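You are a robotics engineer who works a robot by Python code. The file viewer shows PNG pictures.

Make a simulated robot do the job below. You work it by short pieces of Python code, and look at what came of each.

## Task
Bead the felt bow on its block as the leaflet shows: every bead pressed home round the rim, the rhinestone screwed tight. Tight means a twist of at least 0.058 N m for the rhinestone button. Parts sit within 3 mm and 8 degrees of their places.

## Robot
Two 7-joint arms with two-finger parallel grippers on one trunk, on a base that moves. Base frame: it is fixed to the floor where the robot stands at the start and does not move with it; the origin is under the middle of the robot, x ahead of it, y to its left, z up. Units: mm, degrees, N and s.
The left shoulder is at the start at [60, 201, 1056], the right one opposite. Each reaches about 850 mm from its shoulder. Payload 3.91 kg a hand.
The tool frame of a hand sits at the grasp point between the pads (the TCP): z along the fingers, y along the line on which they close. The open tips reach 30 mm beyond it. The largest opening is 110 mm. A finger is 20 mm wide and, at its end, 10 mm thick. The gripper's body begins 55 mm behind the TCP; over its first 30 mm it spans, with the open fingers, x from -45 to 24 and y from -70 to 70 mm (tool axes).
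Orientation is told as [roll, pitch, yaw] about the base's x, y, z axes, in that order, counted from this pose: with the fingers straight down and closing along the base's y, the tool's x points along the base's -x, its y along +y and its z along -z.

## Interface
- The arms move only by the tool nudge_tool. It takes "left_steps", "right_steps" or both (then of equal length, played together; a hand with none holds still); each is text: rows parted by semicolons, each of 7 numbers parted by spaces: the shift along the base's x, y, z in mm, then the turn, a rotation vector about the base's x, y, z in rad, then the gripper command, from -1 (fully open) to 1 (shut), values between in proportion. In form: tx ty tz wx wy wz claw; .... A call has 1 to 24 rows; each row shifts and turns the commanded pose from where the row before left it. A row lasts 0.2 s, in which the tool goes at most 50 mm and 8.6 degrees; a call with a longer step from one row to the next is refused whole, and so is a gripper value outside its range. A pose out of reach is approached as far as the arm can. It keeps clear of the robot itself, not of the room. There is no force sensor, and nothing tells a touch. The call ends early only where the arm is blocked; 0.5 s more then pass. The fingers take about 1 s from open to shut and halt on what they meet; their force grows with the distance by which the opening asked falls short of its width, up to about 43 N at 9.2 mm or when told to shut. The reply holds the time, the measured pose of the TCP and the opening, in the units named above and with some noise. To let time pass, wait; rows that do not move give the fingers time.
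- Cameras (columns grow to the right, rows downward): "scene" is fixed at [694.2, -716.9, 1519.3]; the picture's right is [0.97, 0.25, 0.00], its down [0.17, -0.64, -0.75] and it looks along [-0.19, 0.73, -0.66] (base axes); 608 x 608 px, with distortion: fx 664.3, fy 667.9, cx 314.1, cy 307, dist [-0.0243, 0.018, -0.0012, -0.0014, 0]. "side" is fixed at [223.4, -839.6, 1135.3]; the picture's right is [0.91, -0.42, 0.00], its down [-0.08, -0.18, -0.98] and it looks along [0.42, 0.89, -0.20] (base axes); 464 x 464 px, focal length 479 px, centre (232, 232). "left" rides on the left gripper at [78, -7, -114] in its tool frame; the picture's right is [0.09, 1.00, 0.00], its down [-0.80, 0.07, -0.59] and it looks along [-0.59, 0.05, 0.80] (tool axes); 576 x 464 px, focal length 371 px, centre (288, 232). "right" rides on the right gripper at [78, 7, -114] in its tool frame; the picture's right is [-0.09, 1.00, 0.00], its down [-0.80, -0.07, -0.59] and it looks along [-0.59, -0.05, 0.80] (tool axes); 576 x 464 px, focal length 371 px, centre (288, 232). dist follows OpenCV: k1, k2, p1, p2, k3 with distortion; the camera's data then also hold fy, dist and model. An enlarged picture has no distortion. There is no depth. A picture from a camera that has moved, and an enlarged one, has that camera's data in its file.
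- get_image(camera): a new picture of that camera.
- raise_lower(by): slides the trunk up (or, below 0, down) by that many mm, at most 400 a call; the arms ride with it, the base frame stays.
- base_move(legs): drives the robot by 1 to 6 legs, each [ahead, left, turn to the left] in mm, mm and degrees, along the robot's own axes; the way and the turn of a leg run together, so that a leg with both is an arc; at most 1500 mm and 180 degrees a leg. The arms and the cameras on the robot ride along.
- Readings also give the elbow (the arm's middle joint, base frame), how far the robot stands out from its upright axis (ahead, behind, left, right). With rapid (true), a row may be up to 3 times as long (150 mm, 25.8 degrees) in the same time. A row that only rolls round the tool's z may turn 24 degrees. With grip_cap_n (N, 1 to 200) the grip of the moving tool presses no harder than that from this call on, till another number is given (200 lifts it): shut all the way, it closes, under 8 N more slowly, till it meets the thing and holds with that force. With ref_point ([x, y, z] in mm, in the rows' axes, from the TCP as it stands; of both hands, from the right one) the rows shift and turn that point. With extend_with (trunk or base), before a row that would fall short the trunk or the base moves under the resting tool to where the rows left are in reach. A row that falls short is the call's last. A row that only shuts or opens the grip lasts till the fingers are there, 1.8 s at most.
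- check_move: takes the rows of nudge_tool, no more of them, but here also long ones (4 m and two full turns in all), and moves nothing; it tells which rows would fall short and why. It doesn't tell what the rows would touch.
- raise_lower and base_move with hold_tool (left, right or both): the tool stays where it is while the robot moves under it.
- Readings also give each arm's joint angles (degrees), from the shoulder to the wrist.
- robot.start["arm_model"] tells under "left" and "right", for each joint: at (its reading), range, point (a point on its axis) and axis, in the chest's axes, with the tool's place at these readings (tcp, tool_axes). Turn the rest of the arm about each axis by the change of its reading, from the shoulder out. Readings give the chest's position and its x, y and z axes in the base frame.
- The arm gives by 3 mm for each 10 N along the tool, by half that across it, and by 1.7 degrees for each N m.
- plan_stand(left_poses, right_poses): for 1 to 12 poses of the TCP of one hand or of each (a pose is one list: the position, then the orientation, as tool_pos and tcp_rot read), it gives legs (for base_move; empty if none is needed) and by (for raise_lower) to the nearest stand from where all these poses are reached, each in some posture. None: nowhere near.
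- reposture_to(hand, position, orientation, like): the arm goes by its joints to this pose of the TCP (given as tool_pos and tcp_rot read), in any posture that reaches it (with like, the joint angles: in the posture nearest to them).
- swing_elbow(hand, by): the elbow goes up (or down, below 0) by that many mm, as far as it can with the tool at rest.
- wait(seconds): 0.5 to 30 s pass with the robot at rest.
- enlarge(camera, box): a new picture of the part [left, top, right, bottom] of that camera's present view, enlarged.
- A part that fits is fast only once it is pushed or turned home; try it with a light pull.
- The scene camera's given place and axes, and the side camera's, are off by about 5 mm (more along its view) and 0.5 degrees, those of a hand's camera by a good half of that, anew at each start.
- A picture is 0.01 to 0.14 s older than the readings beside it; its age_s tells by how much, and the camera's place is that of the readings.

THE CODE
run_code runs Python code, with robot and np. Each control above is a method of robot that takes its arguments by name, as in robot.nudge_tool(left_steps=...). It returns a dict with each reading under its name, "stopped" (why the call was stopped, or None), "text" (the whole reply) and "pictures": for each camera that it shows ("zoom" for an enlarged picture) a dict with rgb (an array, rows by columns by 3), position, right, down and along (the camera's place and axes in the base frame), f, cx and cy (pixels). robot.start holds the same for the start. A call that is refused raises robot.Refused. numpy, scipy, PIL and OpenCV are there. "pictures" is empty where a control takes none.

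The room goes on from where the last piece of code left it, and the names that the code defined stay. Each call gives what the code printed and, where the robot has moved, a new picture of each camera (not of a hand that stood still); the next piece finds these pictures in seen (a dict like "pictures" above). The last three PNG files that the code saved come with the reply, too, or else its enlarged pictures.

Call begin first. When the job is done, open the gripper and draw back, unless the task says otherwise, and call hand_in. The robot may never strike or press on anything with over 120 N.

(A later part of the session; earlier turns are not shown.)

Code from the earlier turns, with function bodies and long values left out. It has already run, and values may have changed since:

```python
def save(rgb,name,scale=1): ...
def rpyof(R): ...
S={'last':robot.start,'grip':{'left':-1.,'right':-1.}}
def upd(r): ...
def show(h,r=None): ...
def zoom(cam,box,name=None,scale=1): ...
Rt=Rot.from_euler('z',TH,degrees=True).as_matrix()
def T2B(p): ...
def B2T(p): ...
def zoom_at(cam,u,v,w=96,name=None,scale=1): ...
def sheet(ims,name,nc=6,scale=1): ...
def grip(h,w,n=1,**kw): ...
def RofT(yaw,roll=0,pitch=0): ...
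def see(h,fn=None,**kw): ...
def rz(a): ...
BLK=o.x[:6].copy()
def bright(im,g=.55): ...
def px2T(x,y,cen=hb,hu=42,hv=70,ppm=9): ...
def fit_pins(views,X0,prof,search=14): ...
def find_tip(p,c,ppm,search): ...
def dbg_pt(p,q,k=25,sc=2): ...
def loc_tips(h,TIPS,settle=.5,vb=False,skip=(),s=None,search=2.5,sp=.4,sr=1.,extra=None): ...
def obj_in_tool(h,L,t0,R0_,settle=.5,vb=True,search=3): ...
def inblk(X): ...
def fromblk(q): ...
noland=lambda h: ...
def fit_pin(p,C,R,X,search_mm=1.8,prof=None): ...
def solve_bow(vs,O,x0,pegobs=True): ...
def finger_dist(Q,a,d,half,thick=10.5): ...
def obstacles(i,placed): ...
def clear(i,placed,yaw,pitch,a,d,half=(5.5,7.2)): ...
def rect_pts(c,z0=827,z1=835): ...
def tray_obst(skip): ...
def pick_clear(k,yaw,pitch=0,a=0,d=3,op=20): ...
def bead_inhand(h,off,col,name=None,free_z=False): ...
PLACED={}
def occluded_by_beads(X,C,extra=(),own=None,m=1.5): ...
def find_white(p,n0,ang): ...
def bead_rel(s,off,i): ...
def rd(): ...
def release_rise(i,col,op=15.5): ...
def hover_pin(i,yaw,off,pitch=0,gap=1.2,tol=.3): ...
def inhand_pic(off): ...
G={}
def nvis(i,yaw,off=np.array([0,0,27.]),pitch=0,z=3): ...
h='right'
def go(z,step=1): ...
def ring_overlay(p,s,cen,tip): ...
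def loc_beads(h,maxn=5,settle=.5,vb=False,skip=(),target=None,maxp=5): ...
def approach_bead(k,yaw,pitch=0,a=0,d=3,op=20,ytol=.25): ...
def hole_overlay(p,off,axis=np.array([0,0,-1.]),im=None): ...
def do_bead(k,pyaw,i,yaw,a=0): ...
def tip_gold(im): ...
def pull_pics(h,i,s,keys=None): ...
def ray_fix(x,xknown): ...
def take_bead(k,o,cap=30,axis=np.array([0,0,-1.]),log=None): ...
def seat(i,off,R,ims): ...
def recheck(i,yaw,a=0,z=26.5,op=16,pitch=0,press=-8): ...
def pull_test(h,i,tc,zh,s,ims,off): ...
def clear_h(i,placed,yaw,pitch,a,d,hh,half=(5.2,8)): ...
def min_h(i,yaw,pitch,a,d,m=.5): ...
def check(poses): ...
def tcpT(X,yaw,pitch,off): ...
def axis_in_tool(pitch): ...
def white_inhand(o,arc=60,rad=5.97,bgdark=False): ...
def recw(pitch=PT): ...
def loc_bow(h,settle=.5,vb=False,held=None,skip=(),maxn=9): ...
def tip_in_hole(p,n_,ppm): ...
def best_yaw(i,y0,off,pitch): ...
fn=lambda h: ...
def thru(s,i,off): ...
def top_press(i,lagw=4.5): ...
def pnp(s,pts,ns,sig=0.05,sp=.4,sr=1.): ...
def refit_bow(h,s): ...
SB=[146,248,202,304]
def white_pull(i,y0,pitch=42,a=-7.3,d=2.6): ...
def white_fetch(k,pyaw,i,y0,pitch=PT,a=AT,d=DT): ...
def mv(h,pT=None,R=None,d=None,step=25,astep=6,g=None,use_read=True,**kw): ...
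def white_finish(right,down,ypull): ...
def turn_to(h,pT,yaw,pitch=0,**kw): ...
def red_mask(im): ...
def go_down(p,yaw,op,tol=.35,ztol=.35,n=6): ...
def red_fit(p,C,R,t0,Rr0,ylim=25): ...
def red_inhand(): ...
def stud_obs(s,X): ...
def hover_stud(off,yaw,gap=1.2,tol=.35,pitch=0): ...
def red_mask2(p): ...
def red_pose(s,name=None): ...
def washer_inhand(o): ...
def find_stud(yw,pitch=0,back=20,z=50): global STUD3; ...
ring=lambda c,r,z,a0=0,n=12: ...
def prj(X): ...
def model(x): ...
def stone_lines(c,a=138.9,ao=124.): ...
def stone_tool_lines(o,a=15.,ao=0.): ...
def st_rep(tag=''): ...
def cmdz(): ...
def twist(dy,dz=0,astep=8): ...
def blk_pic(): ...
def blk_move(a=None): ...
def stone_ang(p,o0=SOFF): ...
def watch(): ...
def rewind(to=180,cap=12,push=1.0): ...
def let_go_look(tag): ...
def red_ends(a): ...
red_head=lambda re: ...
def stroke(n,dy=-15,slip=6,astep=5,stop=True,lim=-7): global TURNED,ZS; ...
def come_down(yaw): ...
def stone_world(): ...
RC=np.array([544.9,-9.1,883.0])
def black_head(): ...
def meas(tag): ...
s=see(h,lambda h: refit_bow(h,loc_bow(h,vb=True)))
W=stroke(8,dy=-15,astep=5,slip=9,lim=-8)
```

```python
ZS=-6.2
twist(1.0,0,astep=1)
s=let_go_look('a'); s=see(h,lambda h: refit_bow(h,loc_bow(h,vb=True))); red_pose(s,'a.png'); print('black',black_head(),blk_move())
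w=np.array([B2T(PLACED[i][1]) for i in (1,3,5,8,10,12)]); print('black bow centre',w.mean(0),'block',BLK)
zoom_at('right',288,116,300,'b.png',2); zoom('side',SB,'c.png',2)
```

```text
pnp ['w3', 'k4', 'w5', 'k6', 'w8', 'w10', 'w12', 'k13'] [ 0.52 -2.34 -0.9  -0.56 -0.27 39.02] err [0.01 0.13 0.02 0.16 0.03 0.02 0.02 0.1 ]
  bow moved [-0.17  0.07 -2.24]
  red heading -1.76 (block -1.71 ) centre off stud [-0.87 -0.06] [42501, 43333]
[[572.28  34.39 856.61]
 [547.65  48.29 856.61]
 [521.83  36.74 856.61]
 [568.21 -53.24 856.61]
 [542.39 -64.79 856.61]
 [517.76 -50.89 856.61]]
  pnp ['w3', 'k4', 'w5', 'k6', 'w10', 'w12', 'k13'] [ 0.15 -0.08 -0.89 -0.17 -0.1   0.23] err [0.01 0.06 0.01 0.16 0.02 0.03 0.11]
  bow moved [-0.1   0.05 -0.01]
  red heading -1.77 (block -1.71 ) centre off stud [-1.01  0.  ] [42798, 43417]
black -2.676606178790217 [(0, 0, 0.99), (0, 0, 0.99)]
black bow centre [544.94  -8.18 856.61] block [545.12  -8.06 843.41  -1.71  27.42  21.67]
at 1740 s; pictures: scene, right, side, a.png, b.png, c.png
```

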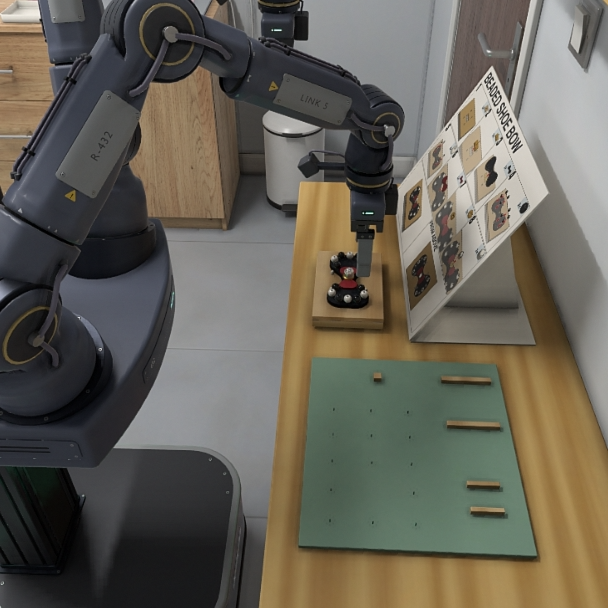

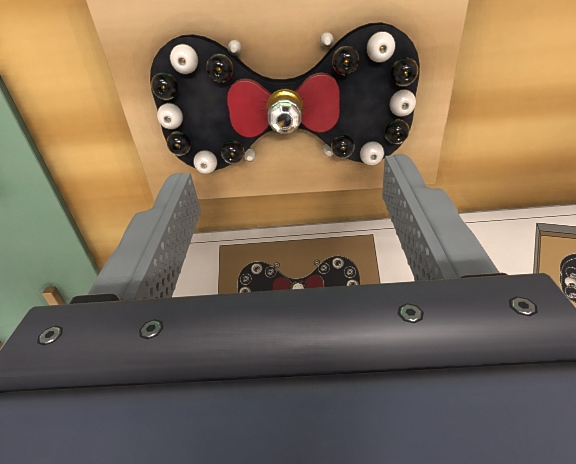

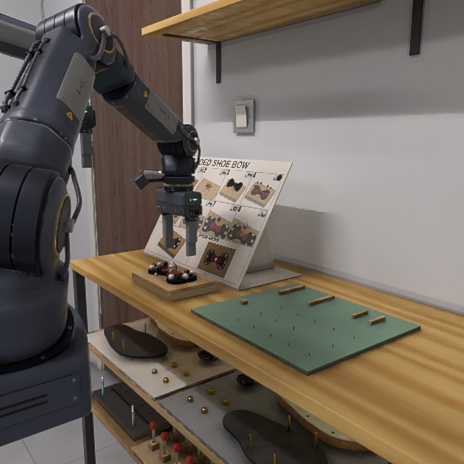

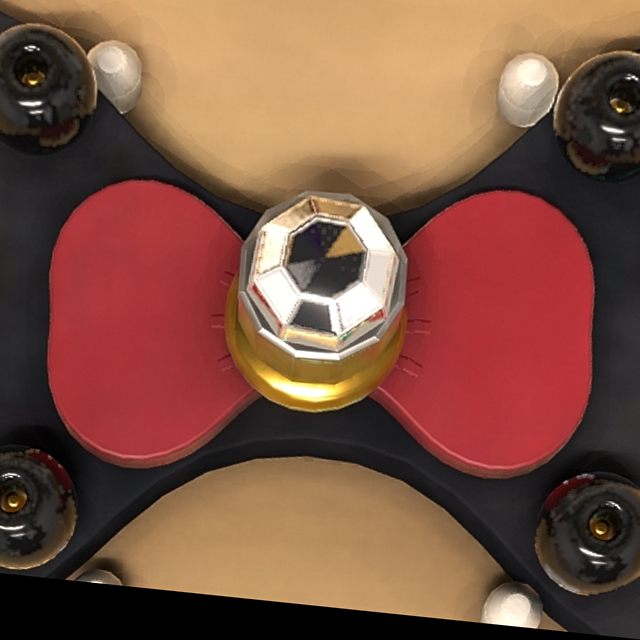

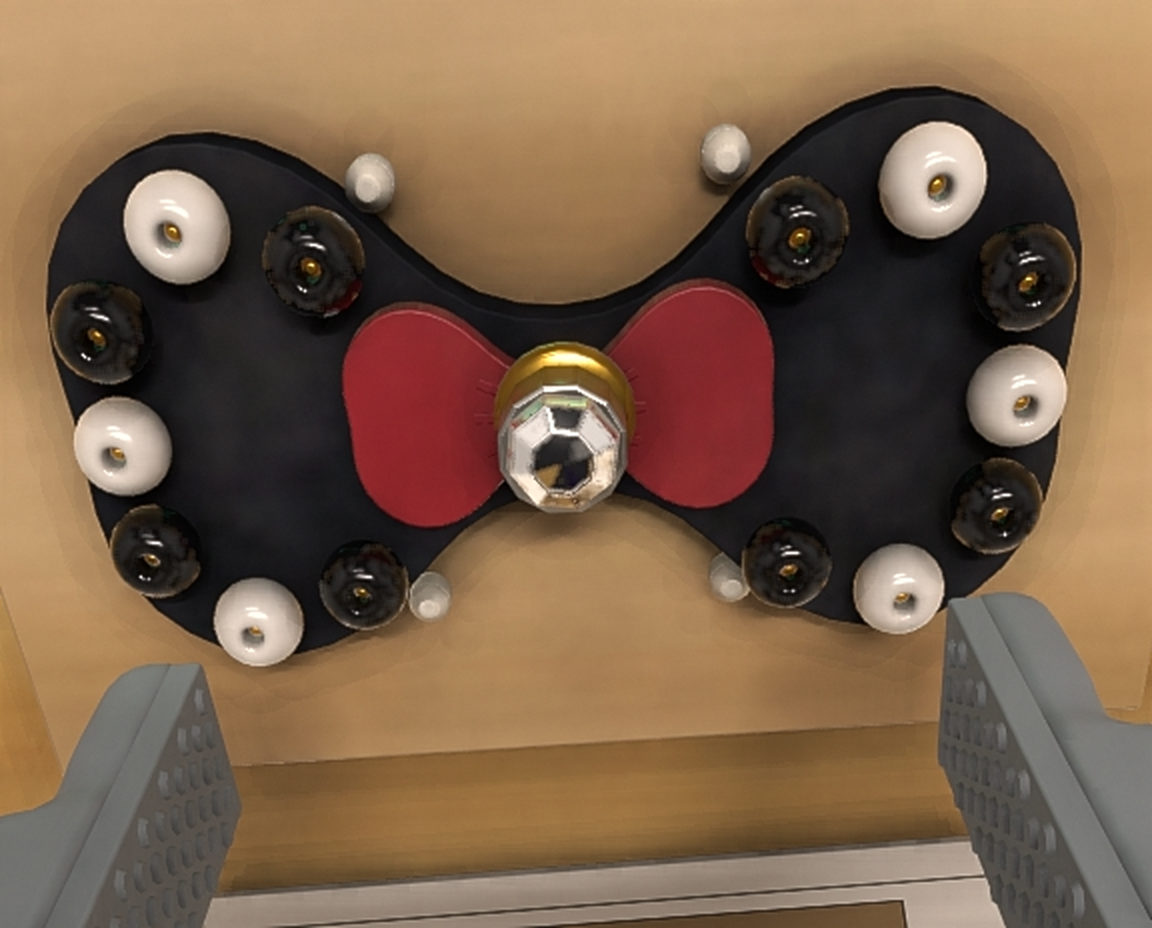

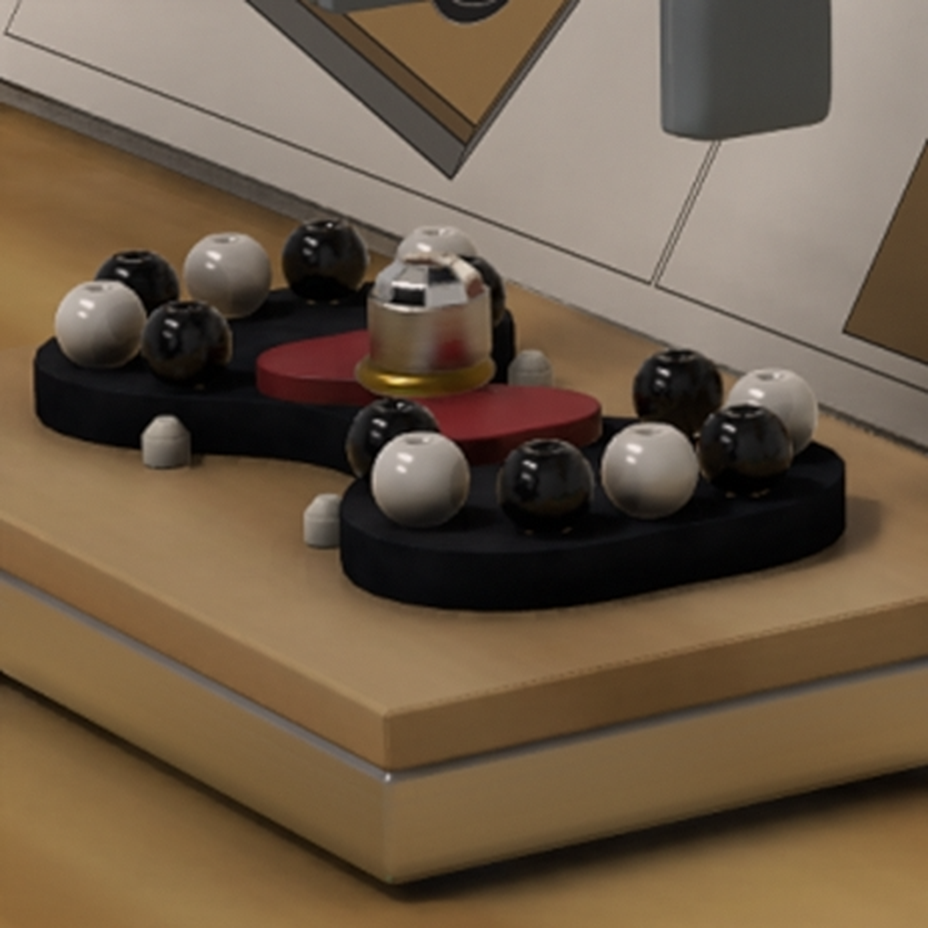

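```python
pa=zoom_at('right',285,112,96)['rgb']; upd(robot.wait(seconds=15)); pb=zoom_at('right',285,112,96)['rgb']
sheet([pa,pb],'a.png',2)
mv(h,d=(0,0,50),step=15,g=-1)
p=robot.get_image(camera='right')['pictures']['right']
mv(h,[450,-150,1060],0,step=25,g=-1); upd(robot.wait(seconds=1)); show(h); show('left')
sheet([zoom('side',[140,225,244,329])['rgb'],zoom('side',[194,238,240,284])['rgb']],'b.png',2,1.8)
save(zoom('scene',[300,215,450,365])['rgb'],'c.png',1.6); print(blk_move())
```

```text
right t 1759.2 [470.8, -44.7, 1058.5] [0.1, -0.2, 13.0] w 110.0 stopped: None
left t 1759.2 [372.8, 291.5, 1101.6] [-0.1, 0.1, 13.1] w 110.0 stopped: None
[(0, 0, 0.99), (0, 0, 0.98)]
at 1759 s; pictures: scene, right, side, a.png, b.png, c.png
```

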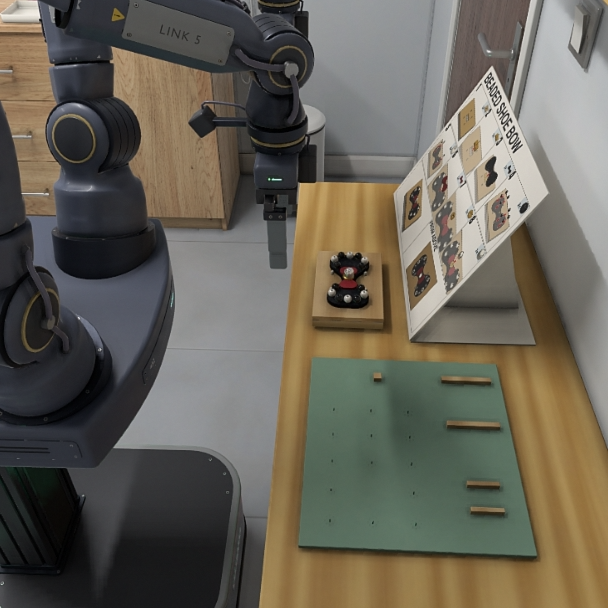

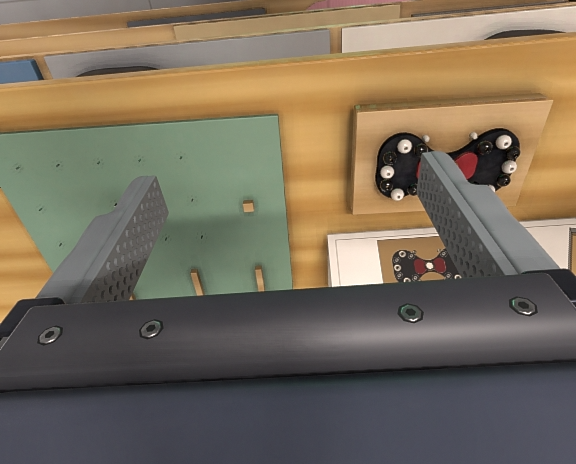

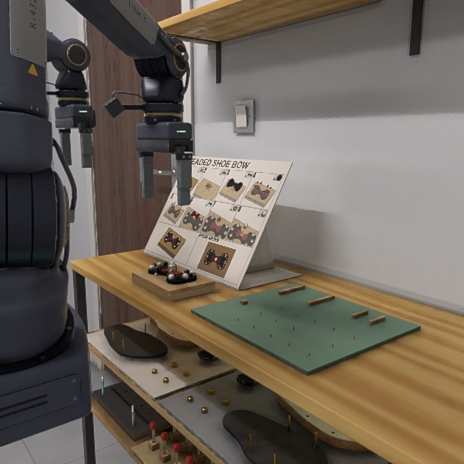

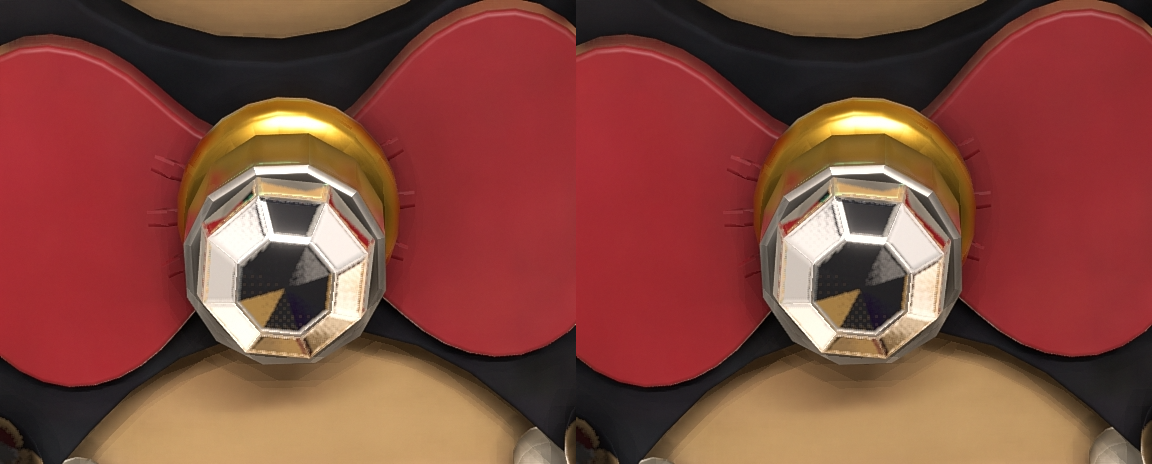

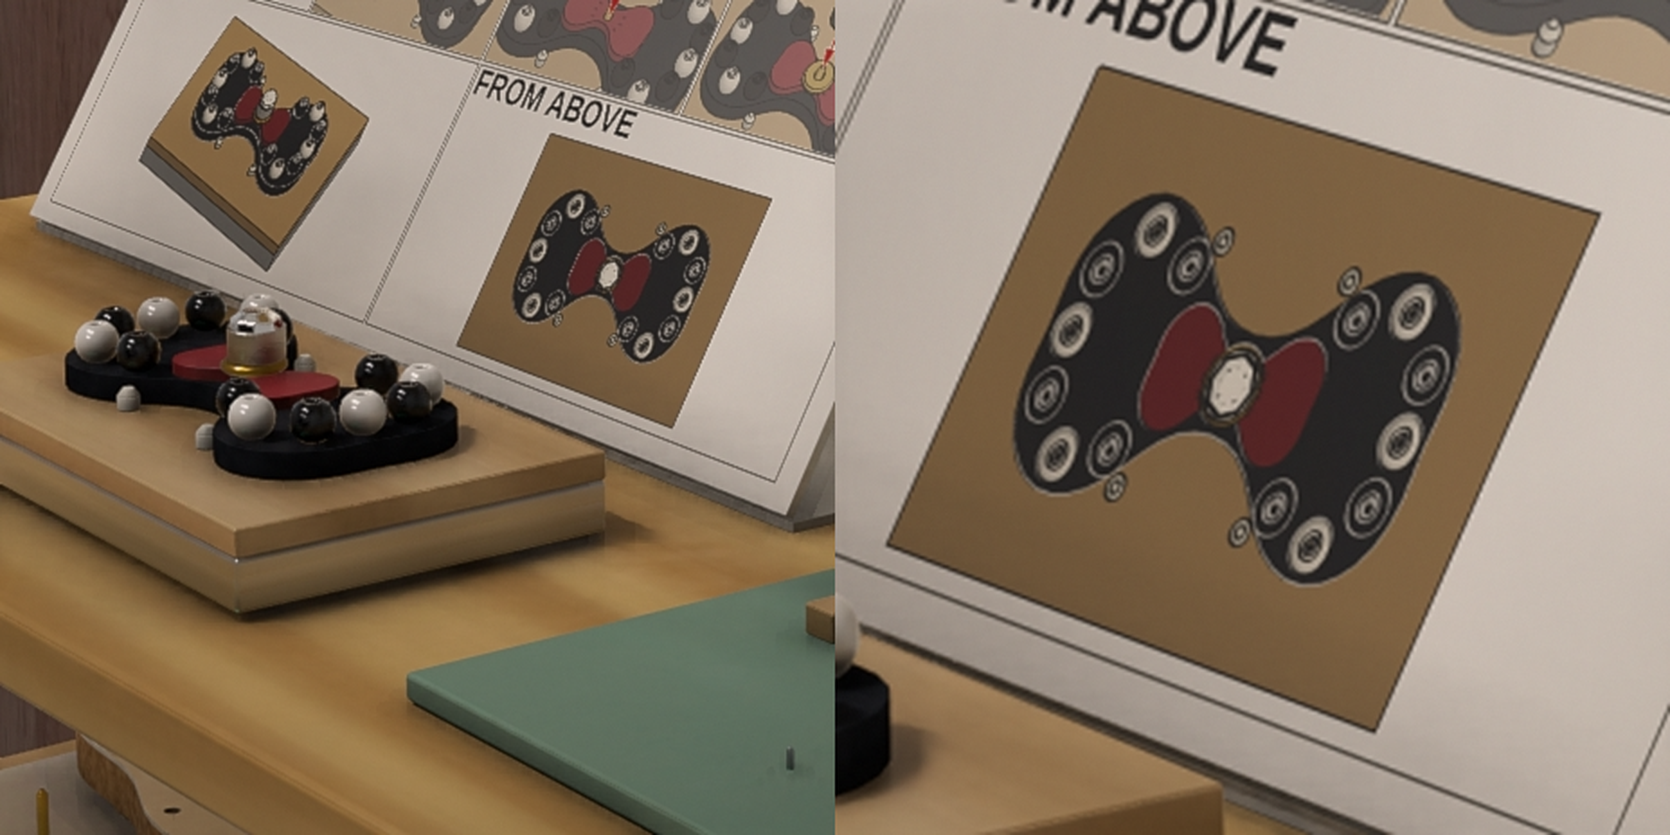

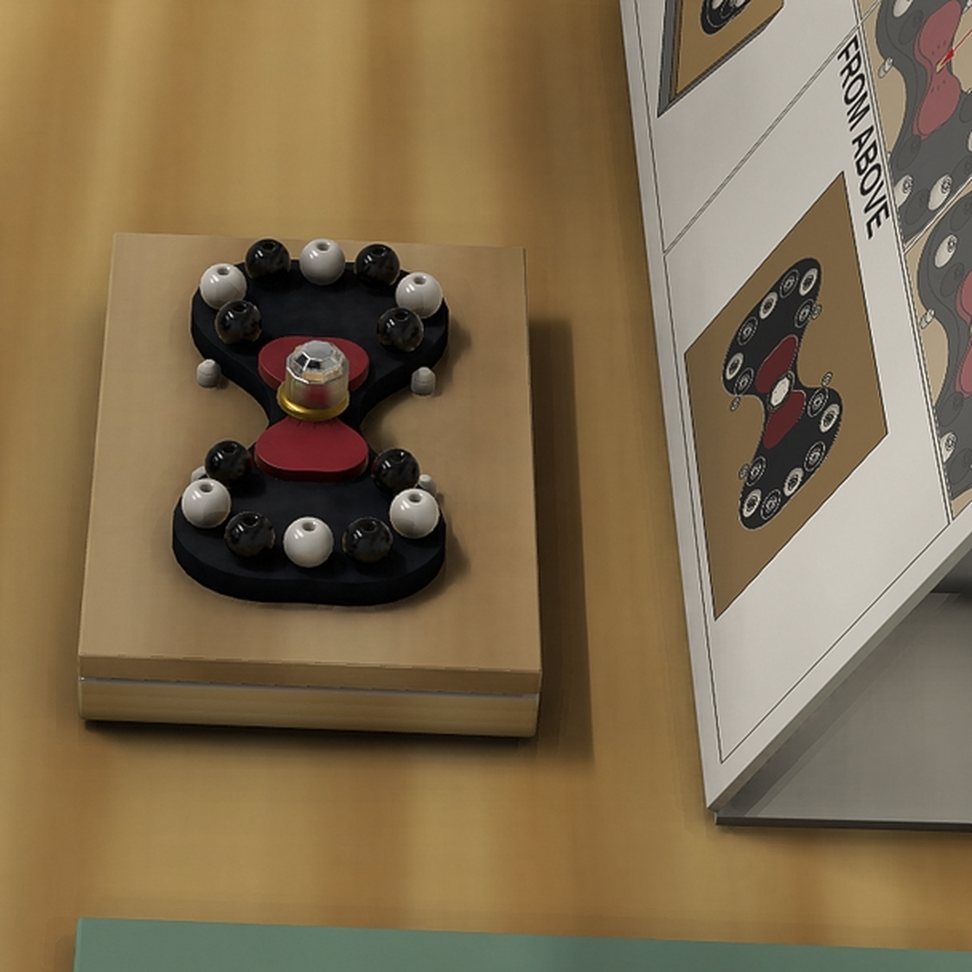

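Request:
hand_in()

```text
Handed in.
```

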